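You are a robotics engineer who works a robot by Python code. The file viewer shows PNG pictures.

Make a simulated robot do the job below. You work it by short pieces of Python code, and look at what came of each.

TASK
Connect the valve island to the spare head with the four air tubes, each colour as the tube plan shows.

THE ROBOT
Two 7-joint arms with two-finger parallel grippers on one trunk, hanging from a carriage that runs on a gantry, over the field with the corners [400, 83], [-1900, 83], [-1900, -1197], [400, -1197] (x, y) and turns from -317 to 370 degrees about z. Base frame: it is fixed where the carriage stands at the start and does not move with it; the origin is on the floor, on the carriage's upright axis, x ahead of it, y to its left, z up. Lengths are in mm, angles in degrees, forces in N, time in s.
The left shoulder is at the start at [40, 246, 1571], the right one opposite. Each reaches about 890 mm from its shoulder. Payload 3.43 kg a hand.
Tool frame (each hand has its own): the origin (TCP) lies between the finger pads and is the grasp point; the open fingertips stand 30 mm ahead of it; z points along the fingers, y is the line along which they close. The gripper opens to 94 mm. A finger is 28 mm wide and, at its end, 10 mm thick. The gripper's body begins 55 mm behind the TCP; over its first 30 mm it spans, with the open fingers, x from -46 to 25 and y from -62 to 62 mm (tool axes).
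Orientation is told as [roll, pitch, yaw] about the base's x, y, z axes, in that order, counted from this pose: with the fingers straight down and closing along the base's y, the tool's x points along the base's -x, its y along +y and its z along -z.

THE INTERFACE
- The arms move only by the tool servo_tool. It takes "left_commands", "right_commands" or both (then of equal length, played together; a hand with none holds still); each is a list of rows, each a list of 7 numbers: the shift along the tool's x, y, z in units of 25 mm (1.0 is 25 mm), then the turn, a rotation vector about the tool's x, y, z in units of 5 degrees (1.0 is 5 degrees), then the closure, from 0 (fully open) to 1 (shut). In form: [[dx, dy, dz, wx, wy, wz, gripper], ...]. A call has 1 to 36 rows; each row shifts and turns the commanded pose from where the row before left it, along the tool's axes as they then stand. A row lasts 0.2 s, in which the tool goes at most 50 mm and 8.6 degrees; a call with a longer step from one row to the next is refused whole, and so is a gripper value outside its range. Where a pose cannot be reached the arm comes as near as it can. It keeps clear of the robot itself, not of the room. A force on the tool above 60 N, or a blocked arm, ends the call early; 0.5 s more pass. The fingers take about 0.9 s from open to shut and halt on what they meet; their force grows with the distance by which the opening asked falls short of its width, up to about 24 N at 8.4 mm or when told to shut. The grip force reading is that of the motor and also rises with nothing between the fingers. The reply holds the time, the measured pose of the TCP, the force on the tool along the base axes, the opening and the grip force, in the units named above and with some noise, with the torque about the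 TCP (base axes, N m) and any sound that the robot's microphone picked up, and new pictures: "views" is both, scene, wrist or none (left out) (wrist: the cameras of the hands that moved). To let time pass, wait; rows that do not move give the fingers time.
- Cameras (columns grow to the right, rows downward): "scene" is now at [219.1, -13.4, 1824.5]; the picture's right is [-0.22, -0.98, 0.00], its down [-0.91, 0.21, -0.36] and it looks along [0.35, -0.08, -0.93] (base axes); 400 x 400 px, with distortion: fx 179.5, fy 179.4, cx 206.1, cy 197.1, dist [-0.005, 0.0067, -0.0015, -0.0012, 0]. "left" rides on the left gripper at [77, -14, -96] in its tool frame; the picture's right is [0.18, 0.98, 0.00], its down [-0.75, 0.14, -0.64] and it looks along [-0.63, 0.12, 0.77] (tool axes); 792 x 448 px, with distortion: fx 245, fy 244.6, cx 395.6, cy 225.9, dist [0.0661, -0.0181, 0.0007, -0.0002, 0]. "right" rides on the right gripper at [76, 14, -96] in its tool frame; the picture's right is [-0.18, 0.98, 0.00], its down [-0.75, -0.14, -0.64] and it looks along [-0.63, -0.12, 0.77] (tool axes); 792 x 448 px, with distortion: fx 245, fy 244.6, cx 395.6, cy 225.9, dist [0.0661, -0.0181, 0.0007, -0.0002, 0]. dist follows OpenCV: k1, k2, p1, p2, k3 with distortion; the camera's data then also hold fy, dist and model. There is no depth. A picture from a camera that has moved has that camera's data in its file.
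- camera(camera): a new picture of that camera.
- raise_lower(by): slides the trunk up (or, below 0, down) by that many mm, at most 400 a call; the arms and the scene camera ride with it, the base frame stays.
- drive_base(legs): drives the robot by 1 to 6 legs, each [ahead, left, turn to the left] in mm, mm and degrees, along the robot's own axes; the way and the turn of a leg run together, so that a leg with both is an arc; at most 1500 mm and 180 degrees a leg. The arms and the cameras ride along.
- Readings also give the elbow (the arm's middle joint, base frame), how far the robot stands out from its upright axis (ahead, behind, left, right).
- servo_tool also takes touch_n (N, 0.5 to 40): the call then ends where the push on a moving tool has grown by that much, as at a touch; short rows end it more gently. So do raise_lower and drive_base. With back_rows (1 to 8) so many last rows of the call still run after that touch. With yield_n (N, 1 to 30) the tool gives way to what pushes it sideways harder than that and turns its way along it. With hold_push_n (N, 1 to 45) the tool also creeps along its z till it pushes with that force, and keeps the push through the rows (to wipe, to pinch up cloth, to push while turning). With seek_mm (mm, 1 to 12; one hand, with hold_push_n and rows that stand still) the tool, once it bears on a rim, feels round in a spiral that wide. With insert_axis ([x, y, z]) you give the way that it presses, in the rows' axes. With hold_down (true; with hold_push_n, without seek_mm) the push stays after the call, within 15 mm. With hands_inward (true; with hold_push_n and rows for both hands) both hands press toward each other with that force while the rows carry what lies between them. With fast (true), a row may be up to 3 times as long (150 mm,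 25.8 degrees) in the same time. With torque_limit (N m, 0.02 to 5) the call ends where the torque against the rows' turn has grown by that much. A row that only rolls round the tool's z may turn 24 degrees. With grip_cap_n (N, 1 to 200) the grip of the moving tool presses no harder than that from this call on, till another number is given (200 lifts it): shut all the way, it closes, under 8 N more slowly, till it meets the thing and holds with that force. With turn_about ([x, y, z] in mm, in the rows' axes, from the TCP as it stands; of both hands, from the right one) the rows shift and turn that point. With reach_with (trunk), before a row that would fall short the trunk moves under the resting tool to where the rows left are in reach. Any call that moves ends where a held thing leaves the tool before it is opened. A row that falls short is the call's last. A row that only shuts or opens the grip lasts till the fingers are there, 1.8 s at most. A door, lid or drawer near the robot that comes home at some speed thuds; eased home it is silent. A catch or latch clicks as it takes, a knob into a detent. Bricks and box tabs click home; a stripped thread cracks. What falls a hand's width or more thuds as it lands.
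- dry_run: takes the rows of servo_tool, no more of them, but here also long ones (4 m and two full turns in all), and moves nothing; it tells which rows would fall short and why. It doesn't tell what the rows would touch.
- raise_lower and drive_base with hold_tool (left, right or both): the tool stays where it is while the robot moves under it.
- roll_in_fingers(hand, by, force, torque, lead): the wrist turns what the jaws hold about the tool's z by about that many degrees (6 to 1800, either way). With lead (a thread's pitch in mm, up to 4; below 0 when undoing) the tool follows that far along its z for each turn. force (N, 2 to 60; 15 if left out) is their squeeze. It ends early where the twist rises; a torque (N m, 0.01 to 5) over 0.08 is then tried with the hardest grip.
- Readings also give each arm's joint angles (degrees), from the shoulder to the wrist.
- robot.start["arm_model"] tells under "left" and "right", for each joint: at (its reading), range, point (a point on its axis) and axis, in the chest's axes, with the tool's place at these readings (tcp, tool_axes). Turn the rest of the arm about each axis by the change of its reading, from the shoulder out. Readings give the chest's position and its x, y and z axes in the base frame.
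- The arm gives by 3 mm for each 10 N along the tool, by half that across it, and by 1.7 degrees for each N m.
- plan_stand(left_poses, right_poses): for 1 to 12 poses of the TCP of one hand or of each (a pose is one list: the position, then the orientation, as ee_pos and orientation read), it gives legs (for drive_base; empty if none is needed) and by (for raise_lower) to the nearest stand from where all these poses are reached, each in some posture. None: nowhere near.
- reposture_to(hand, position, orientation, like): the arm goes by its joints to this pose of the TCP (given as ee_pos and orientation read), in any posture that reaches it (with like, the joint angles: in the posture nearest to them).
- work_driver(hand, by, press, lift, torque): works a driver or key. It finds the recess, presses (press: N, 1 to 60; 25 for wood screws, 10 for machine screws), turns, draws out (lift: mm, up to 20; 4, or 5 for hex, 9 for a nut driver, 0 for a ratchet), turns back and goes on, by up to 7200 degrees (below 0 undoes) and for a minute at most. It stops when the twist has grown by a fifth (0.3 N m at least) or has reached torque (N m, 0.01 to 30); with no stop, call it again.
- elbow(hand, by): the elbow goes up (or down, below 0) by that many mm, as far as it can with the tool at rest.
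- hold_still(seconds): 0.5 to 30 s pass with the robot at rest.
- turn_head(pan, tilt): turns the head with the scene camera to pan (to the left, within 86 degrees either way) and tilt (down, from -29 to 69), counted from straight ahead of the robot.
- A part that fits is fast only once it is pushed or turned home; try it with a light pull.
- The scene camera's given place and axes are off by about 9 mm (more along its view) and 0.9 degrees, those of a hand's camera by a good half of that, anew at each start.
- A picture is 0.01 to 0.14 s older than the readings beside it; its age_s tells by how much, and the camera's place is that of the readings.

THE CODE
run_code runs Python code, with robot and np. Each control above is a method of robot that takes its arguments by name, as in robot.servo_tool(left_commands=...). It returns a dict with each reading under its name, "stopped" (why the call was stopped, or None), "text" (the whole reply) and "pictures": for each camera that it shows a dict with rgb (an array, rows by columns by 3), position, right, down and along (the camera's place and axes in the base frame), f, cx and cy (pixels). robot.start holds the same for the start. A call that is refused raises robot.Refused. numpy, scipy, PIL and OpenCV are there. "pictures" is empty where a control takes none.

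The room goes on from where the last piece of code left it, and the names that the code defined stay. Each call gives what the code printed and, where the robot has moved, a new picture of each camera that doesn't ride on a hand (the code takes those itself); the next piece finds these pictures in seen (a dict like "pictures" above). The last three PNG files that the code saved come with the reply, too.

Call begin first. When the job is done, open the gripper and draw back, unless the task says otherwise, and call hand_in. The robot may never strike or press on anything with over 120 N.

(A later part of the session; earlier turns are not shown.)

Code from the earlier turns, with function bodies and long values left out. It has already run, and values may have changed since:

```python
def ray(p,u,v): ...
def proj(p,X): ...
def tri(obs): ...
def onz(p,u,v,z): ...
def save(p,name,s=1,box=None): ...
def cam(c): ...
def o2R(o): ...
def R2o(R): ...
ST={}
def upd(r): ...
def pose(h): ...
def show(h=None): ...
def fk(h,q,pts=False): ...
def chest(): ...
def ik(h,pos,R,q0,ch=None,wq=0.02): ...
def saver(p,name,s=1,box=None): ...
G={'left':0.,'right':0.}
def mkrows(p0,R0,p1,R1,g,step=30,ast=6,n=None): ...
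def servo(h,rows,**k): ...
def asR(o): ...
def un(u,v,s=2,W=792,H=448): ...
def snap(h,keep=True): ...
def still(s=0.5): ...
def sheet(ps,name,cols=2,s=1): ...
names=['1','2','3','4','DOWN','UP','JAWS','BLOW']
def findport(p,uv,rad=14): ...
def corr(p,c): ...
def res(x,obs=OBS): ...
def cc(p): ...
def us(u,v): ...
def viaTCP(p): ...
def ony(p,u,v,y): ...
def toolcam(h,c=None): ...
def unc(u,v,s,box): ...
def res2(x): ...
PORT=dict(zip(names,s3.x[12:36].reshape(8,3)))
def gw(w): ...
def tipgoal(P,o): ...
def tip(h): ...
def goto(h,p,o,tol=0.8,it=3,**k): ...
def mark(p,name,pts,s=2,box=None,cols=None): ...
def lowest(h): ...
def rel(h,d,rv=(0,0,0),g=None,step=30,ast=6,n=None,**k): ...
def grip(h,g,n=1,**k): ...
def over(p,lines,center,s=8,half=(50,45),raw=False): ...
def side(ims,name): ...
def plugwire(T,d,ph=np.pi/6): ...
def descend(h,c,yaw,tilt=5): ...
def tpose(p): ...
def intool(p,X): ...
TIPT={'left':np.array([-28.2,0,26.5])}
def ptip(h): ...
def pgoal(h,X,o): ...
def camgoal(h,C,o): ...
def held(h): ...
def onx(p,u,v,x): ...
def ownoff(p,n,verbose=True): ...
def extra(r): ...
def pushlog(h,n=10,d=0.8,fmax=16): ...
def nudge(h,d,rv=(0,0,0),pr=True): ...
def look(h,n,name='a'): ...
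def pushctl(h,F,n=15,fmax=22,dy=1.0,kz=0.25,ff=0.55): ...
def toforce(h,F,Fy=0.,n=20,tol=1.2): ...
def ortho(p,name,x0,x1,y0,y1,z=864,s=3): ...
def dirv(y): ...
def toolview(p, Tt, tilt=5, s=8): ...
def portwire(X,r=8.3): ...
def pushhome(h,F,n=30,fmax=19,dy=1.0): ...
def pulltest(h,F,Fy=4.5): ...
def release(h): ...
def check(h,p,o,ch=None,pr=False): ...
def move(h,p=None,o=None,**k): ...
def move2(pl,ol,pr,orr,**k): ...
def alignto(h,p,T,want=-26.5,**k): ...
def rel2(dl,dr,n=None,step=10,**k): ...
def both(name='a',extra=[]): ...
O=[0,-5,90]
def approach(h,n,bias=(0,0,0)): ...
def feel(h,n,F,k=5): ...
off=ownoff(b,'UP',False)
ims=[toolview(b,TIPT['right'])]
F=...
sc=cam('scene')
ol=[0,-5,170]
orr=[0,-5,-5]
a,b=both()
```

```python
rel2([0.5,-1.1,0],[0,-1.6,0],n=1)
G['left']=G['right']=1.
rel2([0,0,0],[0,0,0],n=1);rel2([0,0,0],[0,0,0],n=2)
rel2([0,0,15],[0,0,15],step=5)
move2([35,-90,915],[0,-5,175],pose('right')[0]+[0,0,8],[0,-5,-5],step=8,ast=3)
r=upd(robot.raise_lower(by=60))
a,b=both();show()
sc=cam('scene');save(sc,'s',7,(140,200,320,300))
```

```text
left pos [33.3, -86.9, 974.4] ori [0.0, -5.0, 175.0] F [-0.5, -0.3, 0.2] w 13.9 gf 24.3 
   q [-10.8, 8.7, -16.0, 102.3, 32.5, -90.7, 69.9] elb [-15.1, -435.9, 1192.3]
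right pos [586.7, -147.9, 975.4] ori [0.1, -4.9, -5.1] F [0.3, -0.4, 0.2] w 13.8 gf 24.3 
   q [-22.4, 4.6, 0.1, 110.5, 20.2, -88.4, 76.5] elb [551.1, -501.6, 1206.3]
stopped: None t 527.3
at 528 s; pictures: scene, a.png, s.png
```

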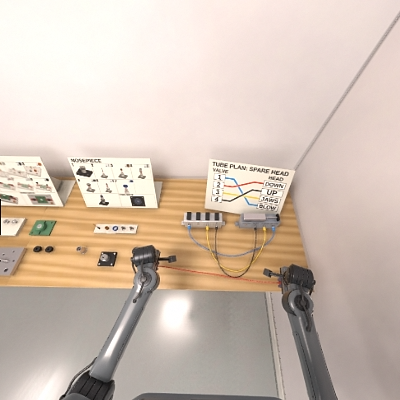

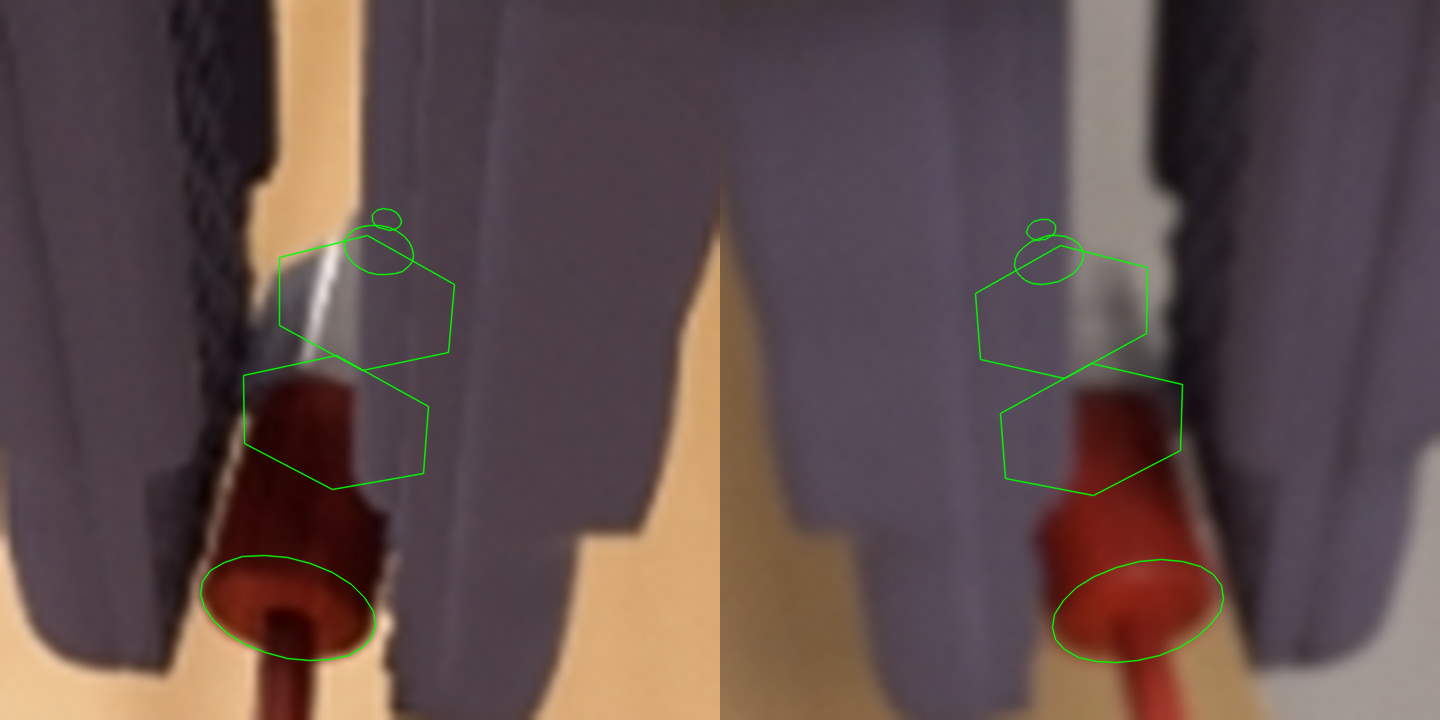

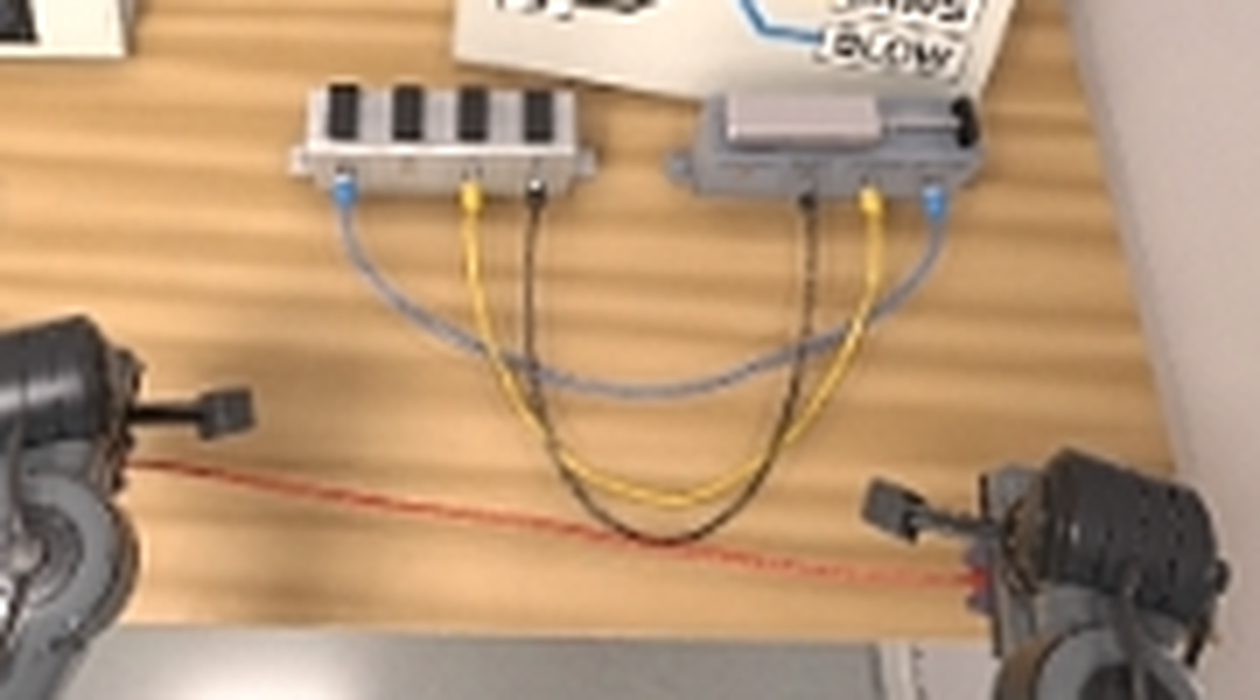

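```python
move2([80,-40,998],[0,-5,163],[605,-45,998],[0,-5,17],step=10,ast=4)
show()
sc=cam('scene');save(sc,'s',7,(140,200,320,300))
```

```text
left pos [80.1, -43.4, 997.3] ori [-0.3, -5.2, 163.1] F [-0.1, 0.3, -0.4] w 13.9 gf 24.1 
   q [-2.4, 8.8, -22.8, 99.0, 28.4, -94.1, 68.1] elb [-6.3, -388.3, 1194.8]
right pos [606.4, -46.3, 998.2] ori [-0.3, -5.0, 17.2] F [0.2, 0.9, 0.5] w 13.8 gf 24.0 
   q [-6.3, 4.8, 4.0, 100.1, 9.3, -92.6, 60.0] elb [554.7, -411.5, 1192.3]
stopped: None t 530.4
at 531 s; pictures: scene, s.png
```

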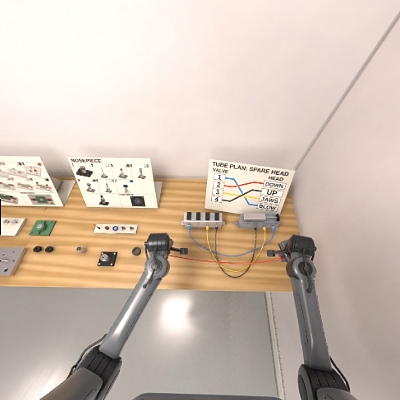

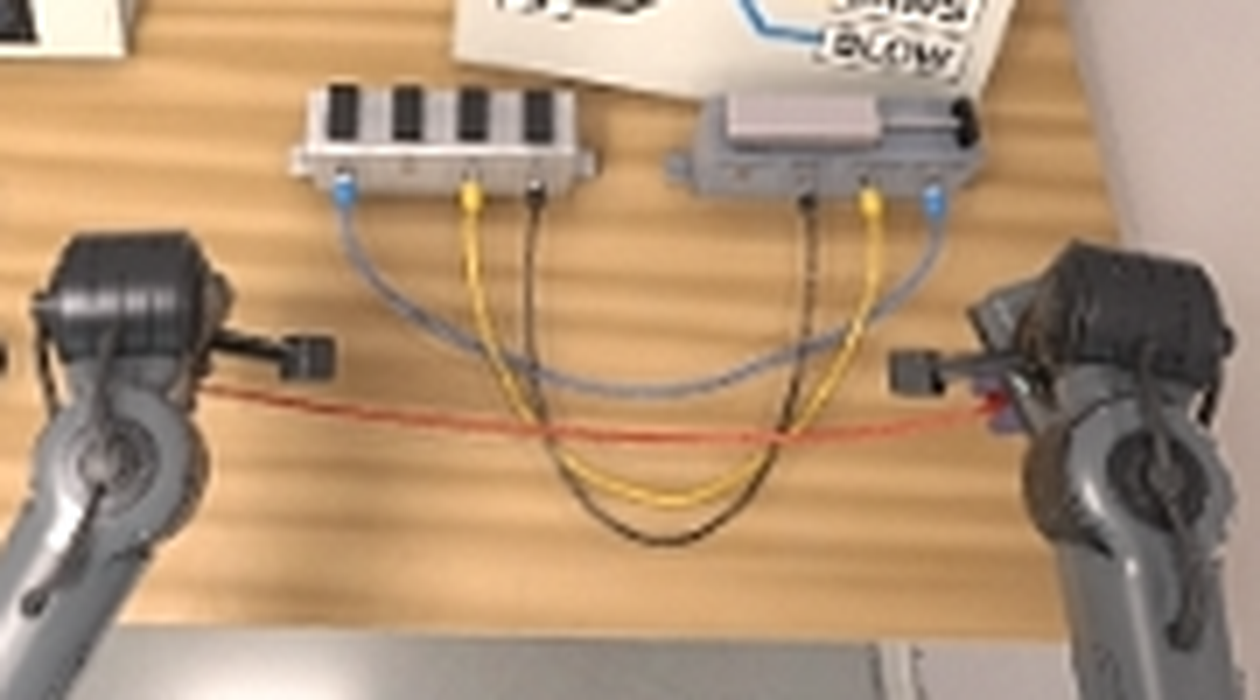

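```python
move2(pgoal('left',[216,105,971],O),O,pgoal('right',[467.8,105,971],O),O,step=10,ast=3.5)
a=snap('left',False);b=snap('right',False)
r=upd(robot.raise_lower(by=-60,touch_n=5));still();show();print(ST['stands out'])
a,b=both();sheet([a,b],'l')
def est(h):
    p=snap(h,False);t,R=tpose(p);return (t+R@TIPT[h]+ptip(h))/2
print(est('left'),est('right'))
sc=cam('scene');save(sc,'s',7,(140,200,320,300))
```

```text
left pos [217.6, 76.5, 937.3] ori [-0.1, -4.7, 89.9] F [0.1, 0.6, -0.2] w 13.9 gf 23.8 
   q [18.1, -5.1, -21.7, 71.1, -5.5, -85.4, 27.7] elb [72.5, -271.5, 1161.9]
right pos [467.8, 76.4, 933.4] ori [0.0, -5.2, 89.7] F [0.3, 0.4, 0.1] w 13.8 gf 23.7 
   q [13.5, 0.7, -5.5, 77.9, -20.7, -85.9, 26.3] elb [528.2, -294.4, 1147.3]
stopped: None t 541.1
[561.0, 94.0, 308.0, 305.0]
[216.95 105.53 913.66] [467.12 105.04 910.36]
at 541 s; pictures: scene, a.png, l.png, s.png
```

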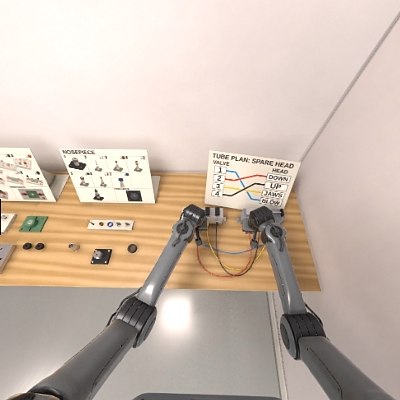

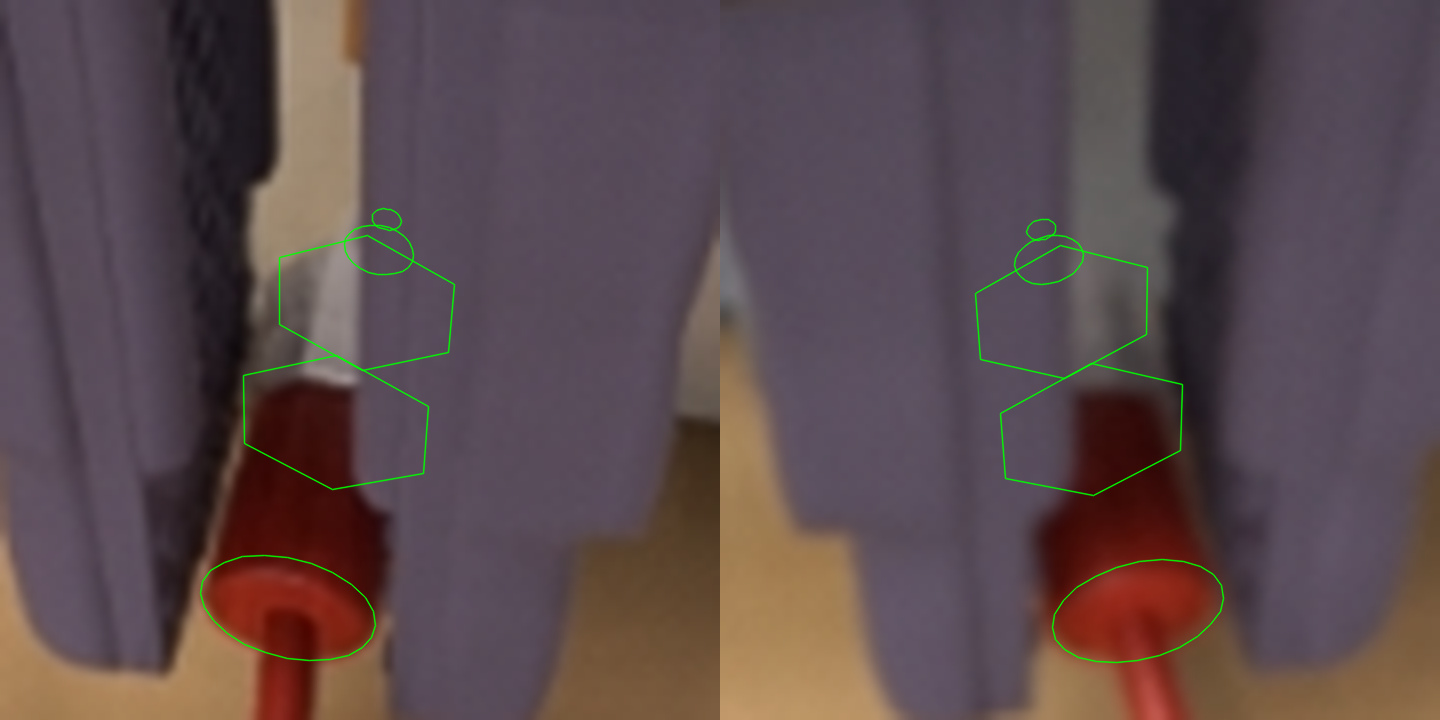

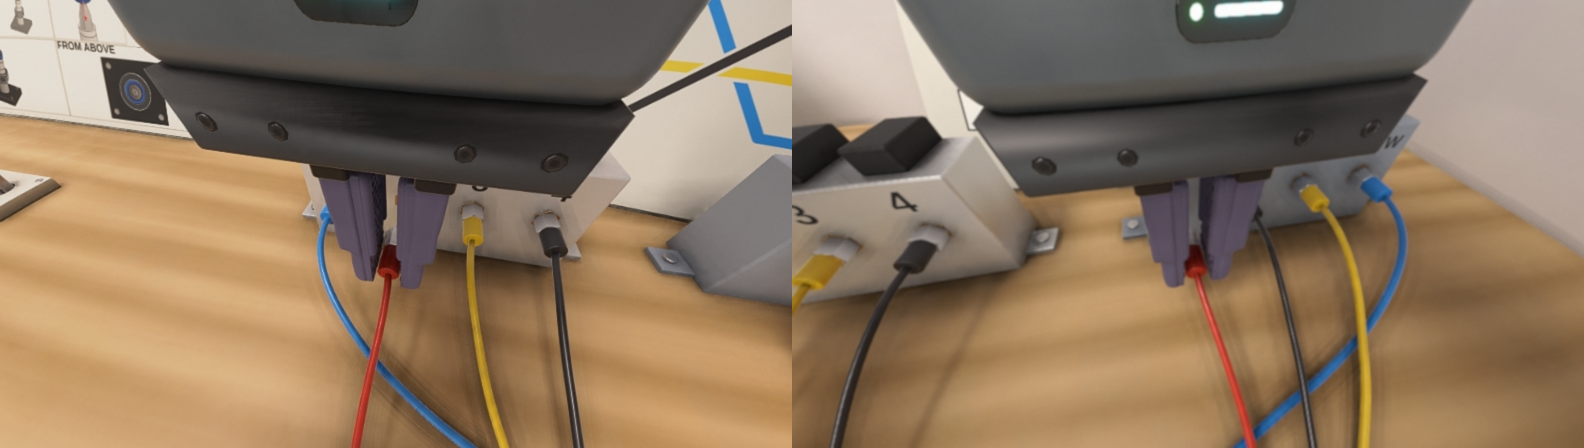

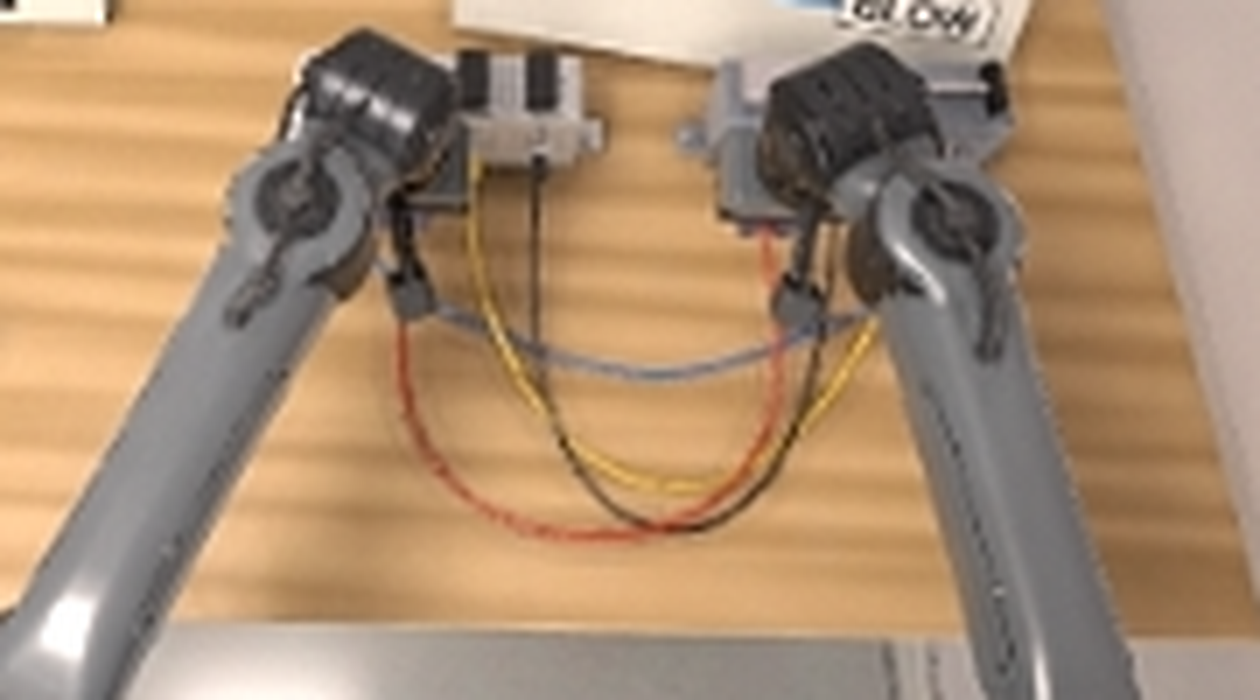

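```python
def approach2(h,X):
    X=np.array(X,float)
    rel(h,X-[0,10,0]-est(h),step=5,touch_n=3)
    if ST['stopped']: return None
    nudge(h,[0,0,0],pr=False)
    e1=X-est(h);print('err',e1)
    nudge(h,[0,3,0],pr=False)
    e2=X-est(h);print('err',e2)
    e=(e1+e2)/2
    nudge(h,[e[0],3,e[2]]);print('err',X-est(h))
    r=rel(h,[0,11,0],step=0.7,touch_n=3)
    F=nudge(h,[0,0,0]);print('at touch',X-est(h))
    return F
def feel2(h,X,F,k=3):
    for i in range(k):
        F=nudge(h,[np.clip(0.3*F[0],-.6,.6),0.8,np.clip(0.2+0.3*F[2],-.6,1.2)])
        print('   ',X-est(h))
        if F[1]<-5.5: break
    return F
X2=np.array([216.2,133,910.0])
F=approach2('left',X2);F=feel2('left',X2,F)
a,b=both()
```

```text
err [ 0.82 10.01  0.72]
err [ 0.6   5.99 -0.15]
[0.71 3.   0.29] tip [218.1  129.57 911.48] F [-0.13  0.04 -0.21] T [-0.02, 0.0, -0.01] ori [-0.1, -4.7, 89.9] 13.9 
err [-1.18  3.67 -1.31]
STOPPED stopped in row 11 (left hand): the force on the tool changed by as much as was asked; the commanded pose now lies on the row's line, as far along as the tool got
[0 0 0] tip [215.6  134.39 909.78] F [-2.24  0.64 -3.  ] T [-0.11, 0.02, 0.05] ori [0.0, -4.5, 90.0] 13.9 
at touch [ 0.43 -0.85  0.6 ]
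[-0.6  0.8 -0.6] tip [215.5  134.75 909.73] F [-1.18 -2.75 -1.69] T [-0.1, -0.01, 0.05] ori [-0.1, -4.4, 89.9] 13.9 
    [ 0.2  -1.12  0.79]
[-0.35  0.8  -0.31] tip [216.9  134.89 908.18] F [-1.38 -3.61  0.83] T [-0.08, 0.05, 0.02] ori [-0.1, -4.5, 89.9] 13.9 
    [-0.57 -2.22  1.44]
[-0.41  0.8   0.45] tip [216.7  135.09 909.28] F [-1.12 -5.27  1.81] T [-0.09, 0.03, 0.06] ori [-0.1, -4.5, 89.9] 13.9 
    [-0.18 -2.56  1.25]
at 552 s; pictures: scene, a.png
```

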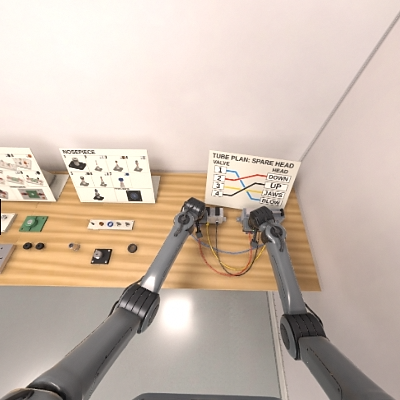

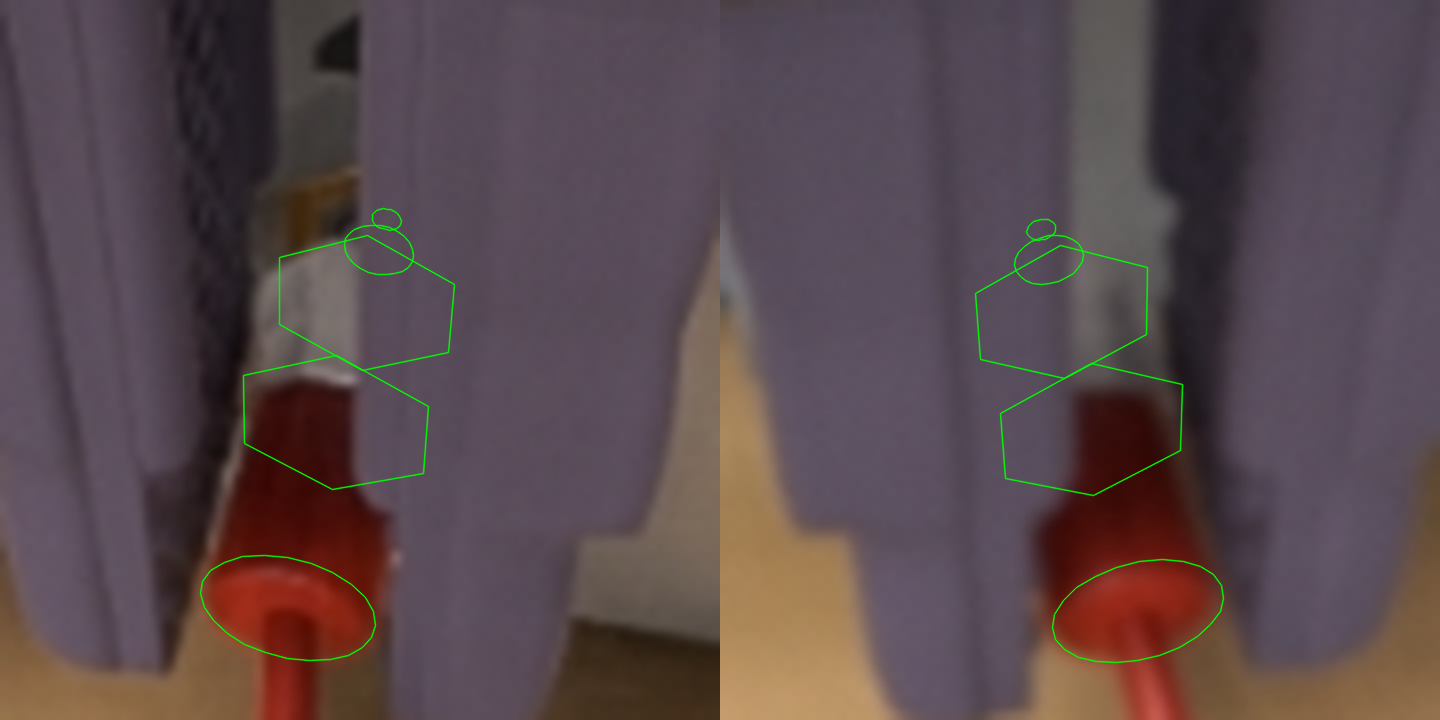

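```python
ST.pop('heard',None)
F=pushhome('left',F)
print(X2-est('left'))
a,b=both()
```

```text
[-0.17  1.    0.7 ] tip [216.7  135.2  909.28] F [-0.55 -5.49 -0.07] T [-0.15, 0.03, 0.03] ori [0.0, -4.3, 89.8] 13.9 
[-0.08  1.    0.28] tip [215.8  136.5  907.98] F [-0.92 -6.58  1.04] T [-0.12, -0.01, 0.02] ori [0.0, -4.3, 89.8] 13.9 
[-0.14  1.    0.53] tip [215.8  136.5  907.98] F [-1.24 -6.71  0.81] T [-0.13, -0.02, 0.03] ori [0.0, -4.3, 89.8] 13.9 
[-0.19  1.    0.48] tip [215.8  136.76 908.03] F [ 0.44 -7.63 -0.54] T [-0.19, -0.02, -0.02] ori [-0.1, -4.2, 89.7] 13.9 
[0.07 1.   0.18] tip [216.1  136.23 908.38] F [ 0.88 -8.9  -2.05] T [-0.26, -0.04, -0.02] ori [-0.1, -3.9, 89.7] 13.9 
[ 0.13  1.   -0.15] tip [215.29 137.23 909.88] F [  1.7  -10.85   0.62] T [-0.24, -0.05, -0.07] ori [-0.2, -3.9, 89.6] 13.9 
[0.26 1.   0.44] tip [215.3  137.35 909.88] F [  1.02 -11.17  -0.9 ] T [-0.3, -0.02, -0.01] ori [-0.1, -3.7, 89.7] 13.9 
[0.15 1.   0.1 ] tip [217.   137.85 909.58] F [  0.28 -12.06   0.11] T [-0.33, -0.05, -0.02] ori [-0.1, -3.7, 89.7] 13.9 
[0.04 1.   0.32] tip [216.5  140.09 908.53] F [-0.23 -9.39 -1.8 ] T [-0.26, 0.01, 0.03] ori [0.0, -3.8, 89.8] 13.9 
[-0.03  1.   -0.1 ] tip [216.85 142.03 908.88] F [  0.46 -10.16   0.08] T [-0.28, 0.01, 0.01] ori [-0.1, -3.9, 89.6] 13.9 {'heard': 'snap'}
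[0.07 1.   0.32] tip [216.7  142.05 908.78] F [ 0.64 -9.65 -2.11] T [-0.29, -0.04, -0.02] ori [-0.1, -3.7, 89.7] 13.9 
[ 0.1   1.   -0.16] tip [216.79 142.06 908.79] F [ -0.2  -14.64   2.89] T [-0.35, 0.01, 0.02] ori [-0.1, -3.5, 89.7] 13.9 
snapped True
[-0.19 -8.73  0.7 ]
at 563 s; pictures: scene, a.png
```

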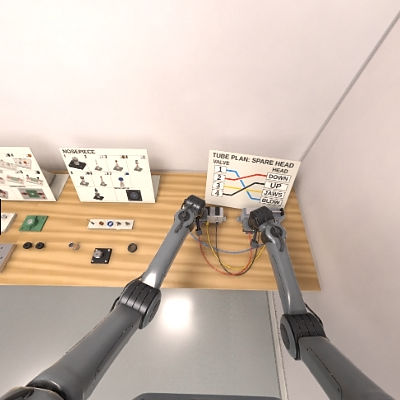

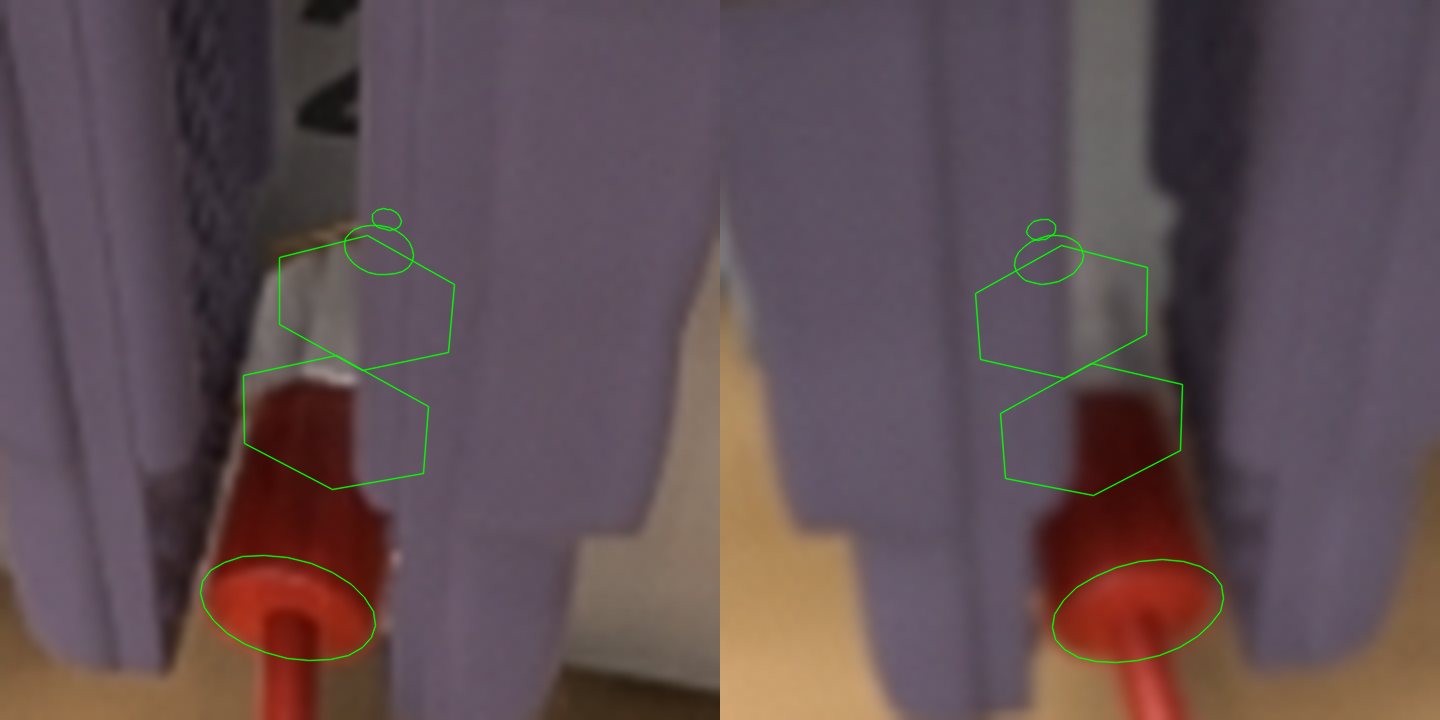

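```python
F=pulltest('left',F)
a=release('left')
im=over(a,[],PORT['2']-[0,12,0],8,(45,45))[0]
XD=np.array([467.6,133,909.5])
F=approach2('right',XD);F=feel2('right',XD,F)
b=snap('right',False);side([im,toolview(b,TIPT['right'])],'a')
```

```text
tip [216.7  142.19 908.83] F [ -1.14 -10.73   0.13] {}
  tip [216.75 142.26 909.03] F [ 0.14 -7.64  0.49] {}
  tip [216.7  142.15 908.93] F [-0.86 -1.64  0.51] {}
  tip [216.74 142.09 908.98] F [ 0.    0.03 -0.3 ] {}
  tip [216.7  142.17 909.08] F [-0.25 -1.07  2.55] {}
  tip [216.69 142.06 909.09] F [0.   3.35 0.85] {}
  tip [215.34 141.28 908.34] F [-0.34  6.2   0.48] {}
  relax [215.3  141.26 908.39] F [-2.03  1.05  2.69]
err [ 1.49  9.74 -0.15]
err [ 0.97  6.95 -0.08]
[ 1.23  3.   -0.11] tip [468.65 129.39 908.81] F [ 0.07 -0.12 -0.17] T [-0.03, 0.01, 0.0] ori [0.0, -5.2, 89.7] 13.8 
err [-0.2   3.03  0.89]
STOPPED stopped in row 10 (right hand): the force on the tool changed by as much as was asked; the commanded pose now lies on the row's line, as far along as the tool got
[0 0 0] tip [468.25 133.99 908.91] F [-0.12 -0.12 -0.06] T [-0.03, 0.0, 0.01] ori [0.0, -5.2, 89.7] 13.8 
at touch [-0.74 -0.89  0.79]
[-0.04  0.8   0.18] tip [468.4  133.95 908.86] F [-1.27 -2.18  1.07] T [-0.03, 0.02, 0.04] ori [0.1, -5.1, 89.7] 13.8 
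    [-0.61 -1.03  0.98]
[-0.38  0.8   0.52] tip [468.25 134.21 908.91] F [-0.16 -2.99 -0.53] T [-0.09, 0.01, 0.0] ori [0.0, -5.0, 89.7] 13.8 
    [-1.16 -1.47  0.62]
[-0.05  0.8   0.04] tip [468.2  134.27 908.86] F [ 1.36 -3.06 -1.09] T [-0.07, -0.01, -0.03] ori [-0.1, -4.9, 89.7] 13.8 
    [-0.07 -1.53  0.83]
at 584 s; pictures: scene, a.png
```

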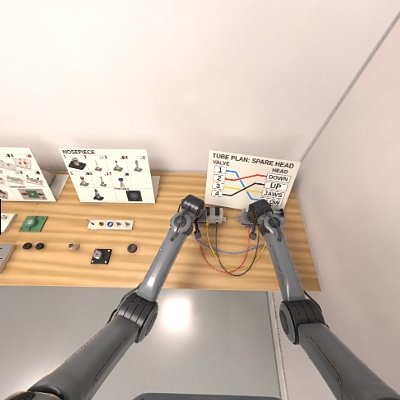

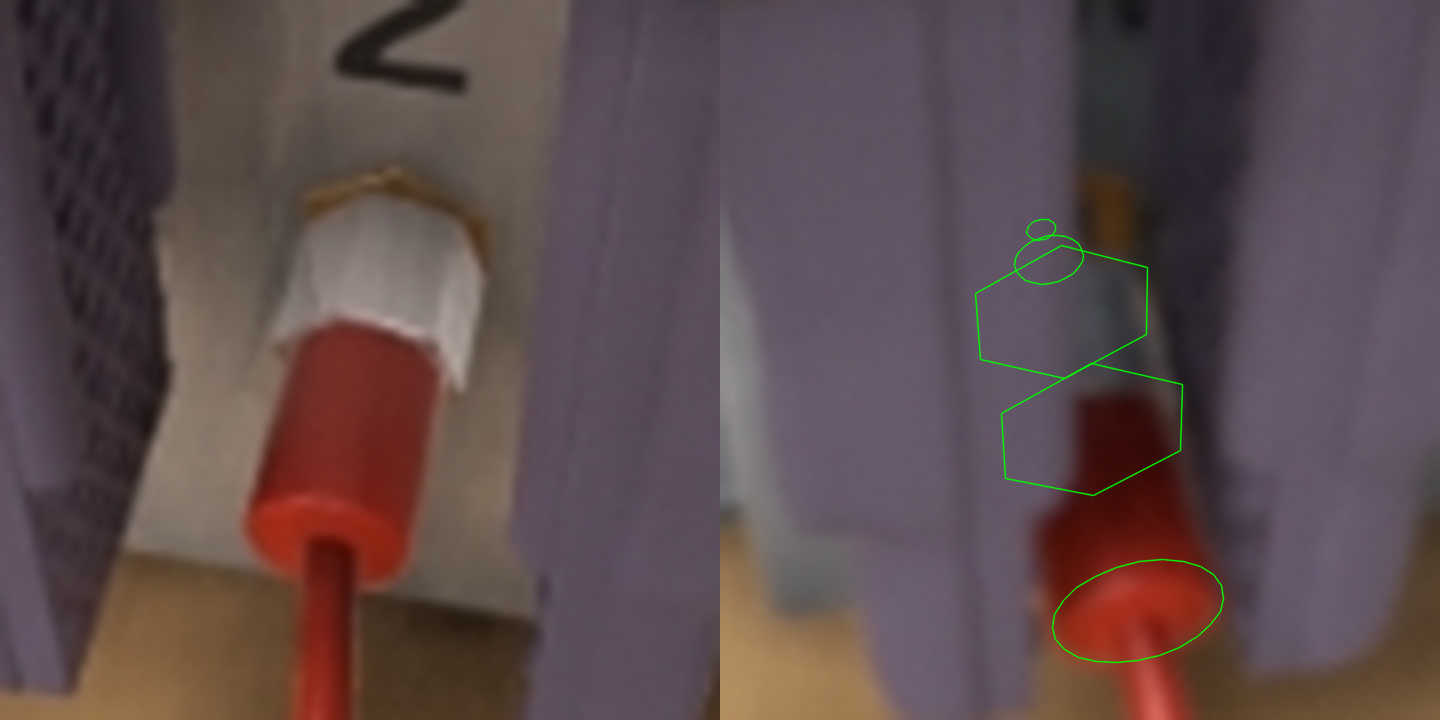

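```python
F=feel2('right',XD,F,4)
b=snap('right',False);side([toolview(b,TIPT['right'])],'a')
```

```text
[ 0.41  0.8  -0.13] tip [467.45 135.38 907.86] F [ 0.16 -4.84 -0.33] T [-0.11, -0.04, 0.0] ori [0.0, -4.7, 89.7] 13.8 
    [ 0.17 -1.72  1.21]
[0.05 0.8  0.1 ] tip [467.45 135.68 907.86] F [-0.38 -5.47  0.59] T [-0.1, 0.0, 0.02] ori [0.0, -4.7, 89.7] 13.8 
    [ 0.2  -1.98  1.21]
[-0.11  0.8   0.38] tip [468.25 135.84 909.01] F [-0.26 -6.54  0.69] T [-0.1, 0.0, 0.01] ori [0.0, -4.6, 89.7] 13.8 
    [-0.24 -3.06  0.58]
at 587 s; pictures: scene, a.png
```

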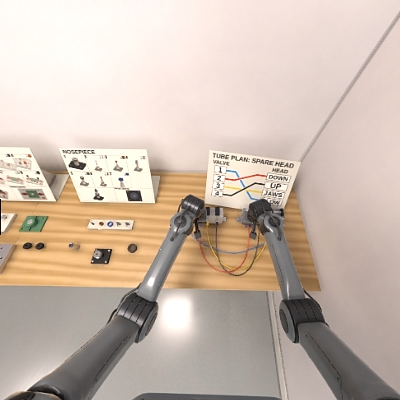

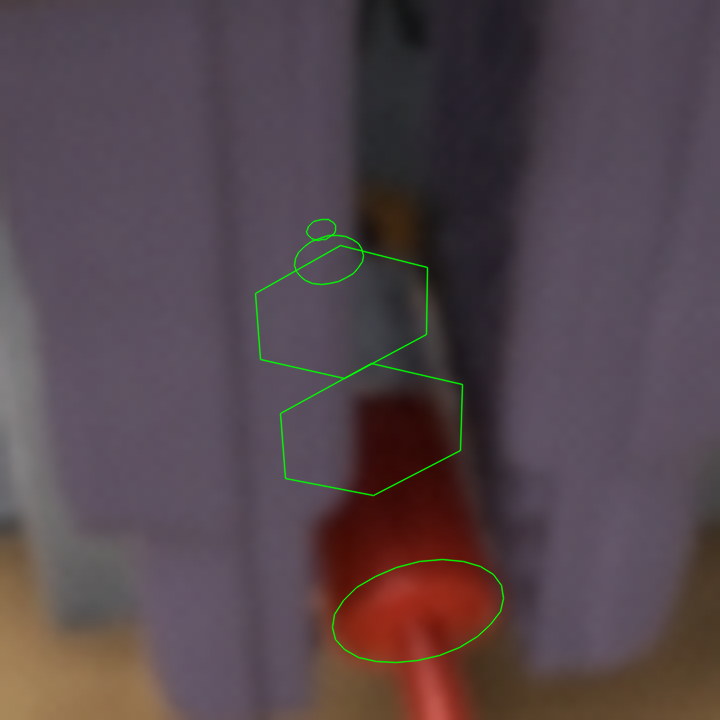

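```python
ST.pop('heard',None)
F=pushhome('right',F)
print(XD-est('right'))
b=snap('right',False);side([toolview(b,TIPT['right'])],'a')
```

```text
[-0.04  1.    0.45] tip [468.3  136.24 909.11] F [-0.28 -6.57 -0.77] T [-0.19, 0.04, 0.0] ori [-0.1, -4.6, 89.7] 13.8 
[-0.04  1.    0.13] tip [468.6  137.5  908.06] F [-0.79 -8.54  0.11] T [-0.2, -0.02, 0.07] ori [-0.1, -4.5, 89.7] 13.8 
[-0.12  1.    0.32] tip [468.5  138.   908.16] F [ -0.4  -10.58   1.09] T [-0.15, 0.04, -0.02] ori [0.0, -4.5, 89.8] 13.8 
[-0.06  1.    0.54] tip [468.55 137.91 908.16] F [-0.37 -9.63 -0.62] T [-0.27, 0.02, 0.01] ori [-0.1, -4.3, 89.8] 13.8 
[-0.06  1.    0.16] tip [467.65 137.97 908.41] F [ -0.28 -11.65  -0.57] T [-0.25, 0.02, 0.01] ori [-0.1, -4.2, 89.8] 13.8 
[-0.04  1.    0.17] tip [467.65 137.97 908.41] F [ -0.27 -11.38  -0.24] T [-0.26, -0.02, 0.02] ori [-0.1, -4.2, 89.8] 13.8 
[-0.04  1.    0.25] tip [467.6  138.38 908.41] F [ -0.52 -13.05   1.32] T [-0.29, 0.0, 0.01] ori [-0.1, -4.0, 89.9] 13.8 
[-0.08  1.    0.59] tip [467.   137.98 908.61] F [ -0.8  -13.16   1.01] T [-0.3, -0.01, 0.02] ori [-0.1, -4.0, 89.9] 13.8 
[-0.12  1.    0.52] tip [468.39 139.13 907.56] F [  0.74 -11.27  -1.68] T [-0.34, -0.02, -0.02] ori [-0.2, -4.1, 89.6] 13.8 
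[ 0.11  1.   -0.07] tip [468.29 141.53 909.26] F [ -0.33 -10.87  -1.98] T [-0.31, 0.0, 0.02] ori [-0.2, -4.1, 90.0] 13.8 {'heard': 'snap'}
[-0.05  1.   -0.14] tip [468.29 141.88 909.31] F [ -0.63 -12.62  -1.3 ] T [-0.35, 0.02, 0.05] ori [-0.2, -4.0, 90.0] 13.8 
[-0.09  1.    0.01] tip [468.34 141.9  909.21] F [  0.64 -14.62  -0.37] T [-0.43, 0.0, -0.05] ori [-0.2, -3.8, 89.7] 13.8 
snapped True
[-0.77 -8.18 -0.25]
at 598 s; pictures: scene, a.png
```

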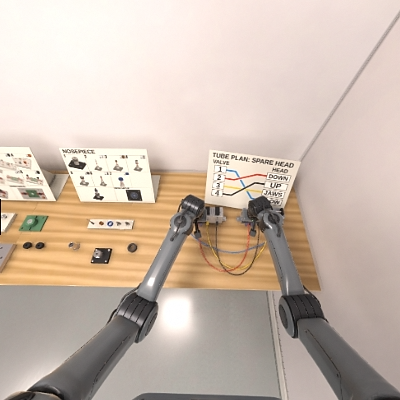

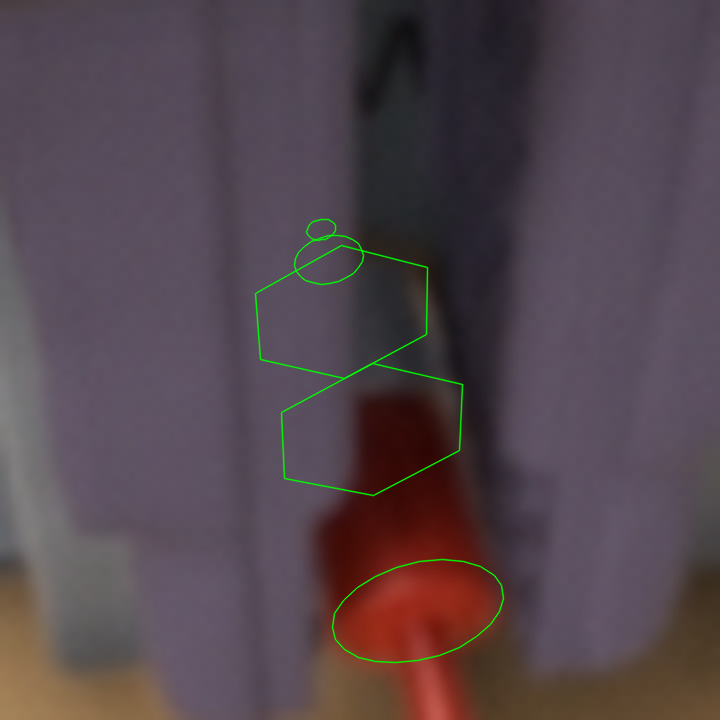

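```python
F=pulltest('right',F)
b=release('right')
G['left']=G['right']=0.
move2([190,30,985],[0,-10,100],[560,30,985],[0,-10,80],step=15,ast=5)
move2([175,25,985],[0,-10,175],[605,25,985],[0,-10,5],step=15,ast=5)
still();show();print(ST['stands out'])
a=snap('left',False);b=snap('right',False)
def cropall(p,ns,s=5):
    uv=proj(cc(p),[PORT[n]+[0,d,0] for n in ns for d in (12,-45)])
    box=(max(0,int(uv[:,0].min())-25),max(0,int(uv[:,1].min())-25),min(792,int(uv[:,0].max())+25),min(448,int(uv[:,1].max())+25))
    return box
saver(a,'a',4,cropall(a,names[:4]));saver(b,'b',4,cropall(b,names[4:]));sheet([a,b],'l')
```

```text
tip [468.39 141.93 909.26] F [  1.51 -10.12  -0.84] {}
  tip [468.4  141.95 909.41] F [-0.32 -6.29 -1.19] {}
  tip [468.35 141.98 909.46] F [ 0.18 -3.27 -0.64] {}
  tip [468.35 141.97 909.46] F [ 1.36 -2.06  0.83] {}
  tip [468.35 141.97 909.46] F [ 1.41 -2.12  0.38] {}
  tip [468.25 141.89 909.51] F [0.47 1.13 1.21] {}
  tip [468.35 141.88 909.51] F [-1.67  3.62  0.84] {}
  relax [468.35 141.85 909.46] F [-0.08  0.54  0.78]
left pos [174.7, 26.2, 984.8] ori [0.0, -10.0, 175.2] F [0.4, 0.6, 0.2] w 93.9 gf 0.0 
   q [18.5, 5.4, -41.7, 85.0, 34.5, -103.9, 89.6] elb [20.6, -275.1, 1155.6]
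right pos [605.1, 26.1, 985.5] ori [-0.2, -10.3, 4.9] F [0.1, 0.5, 0.2] w 93.8 gf 0.0 
   q [6.6, 12.0, -6.7, 93.5, 14.6, -99.5, 76.0] elb [590.7, -332.6, 1143.7]
stopped: None t 615.1
[533.0, 94.0, 333.0, 375.0]
at 615 s; pictures: scene, a.png, b.png, l.png
```

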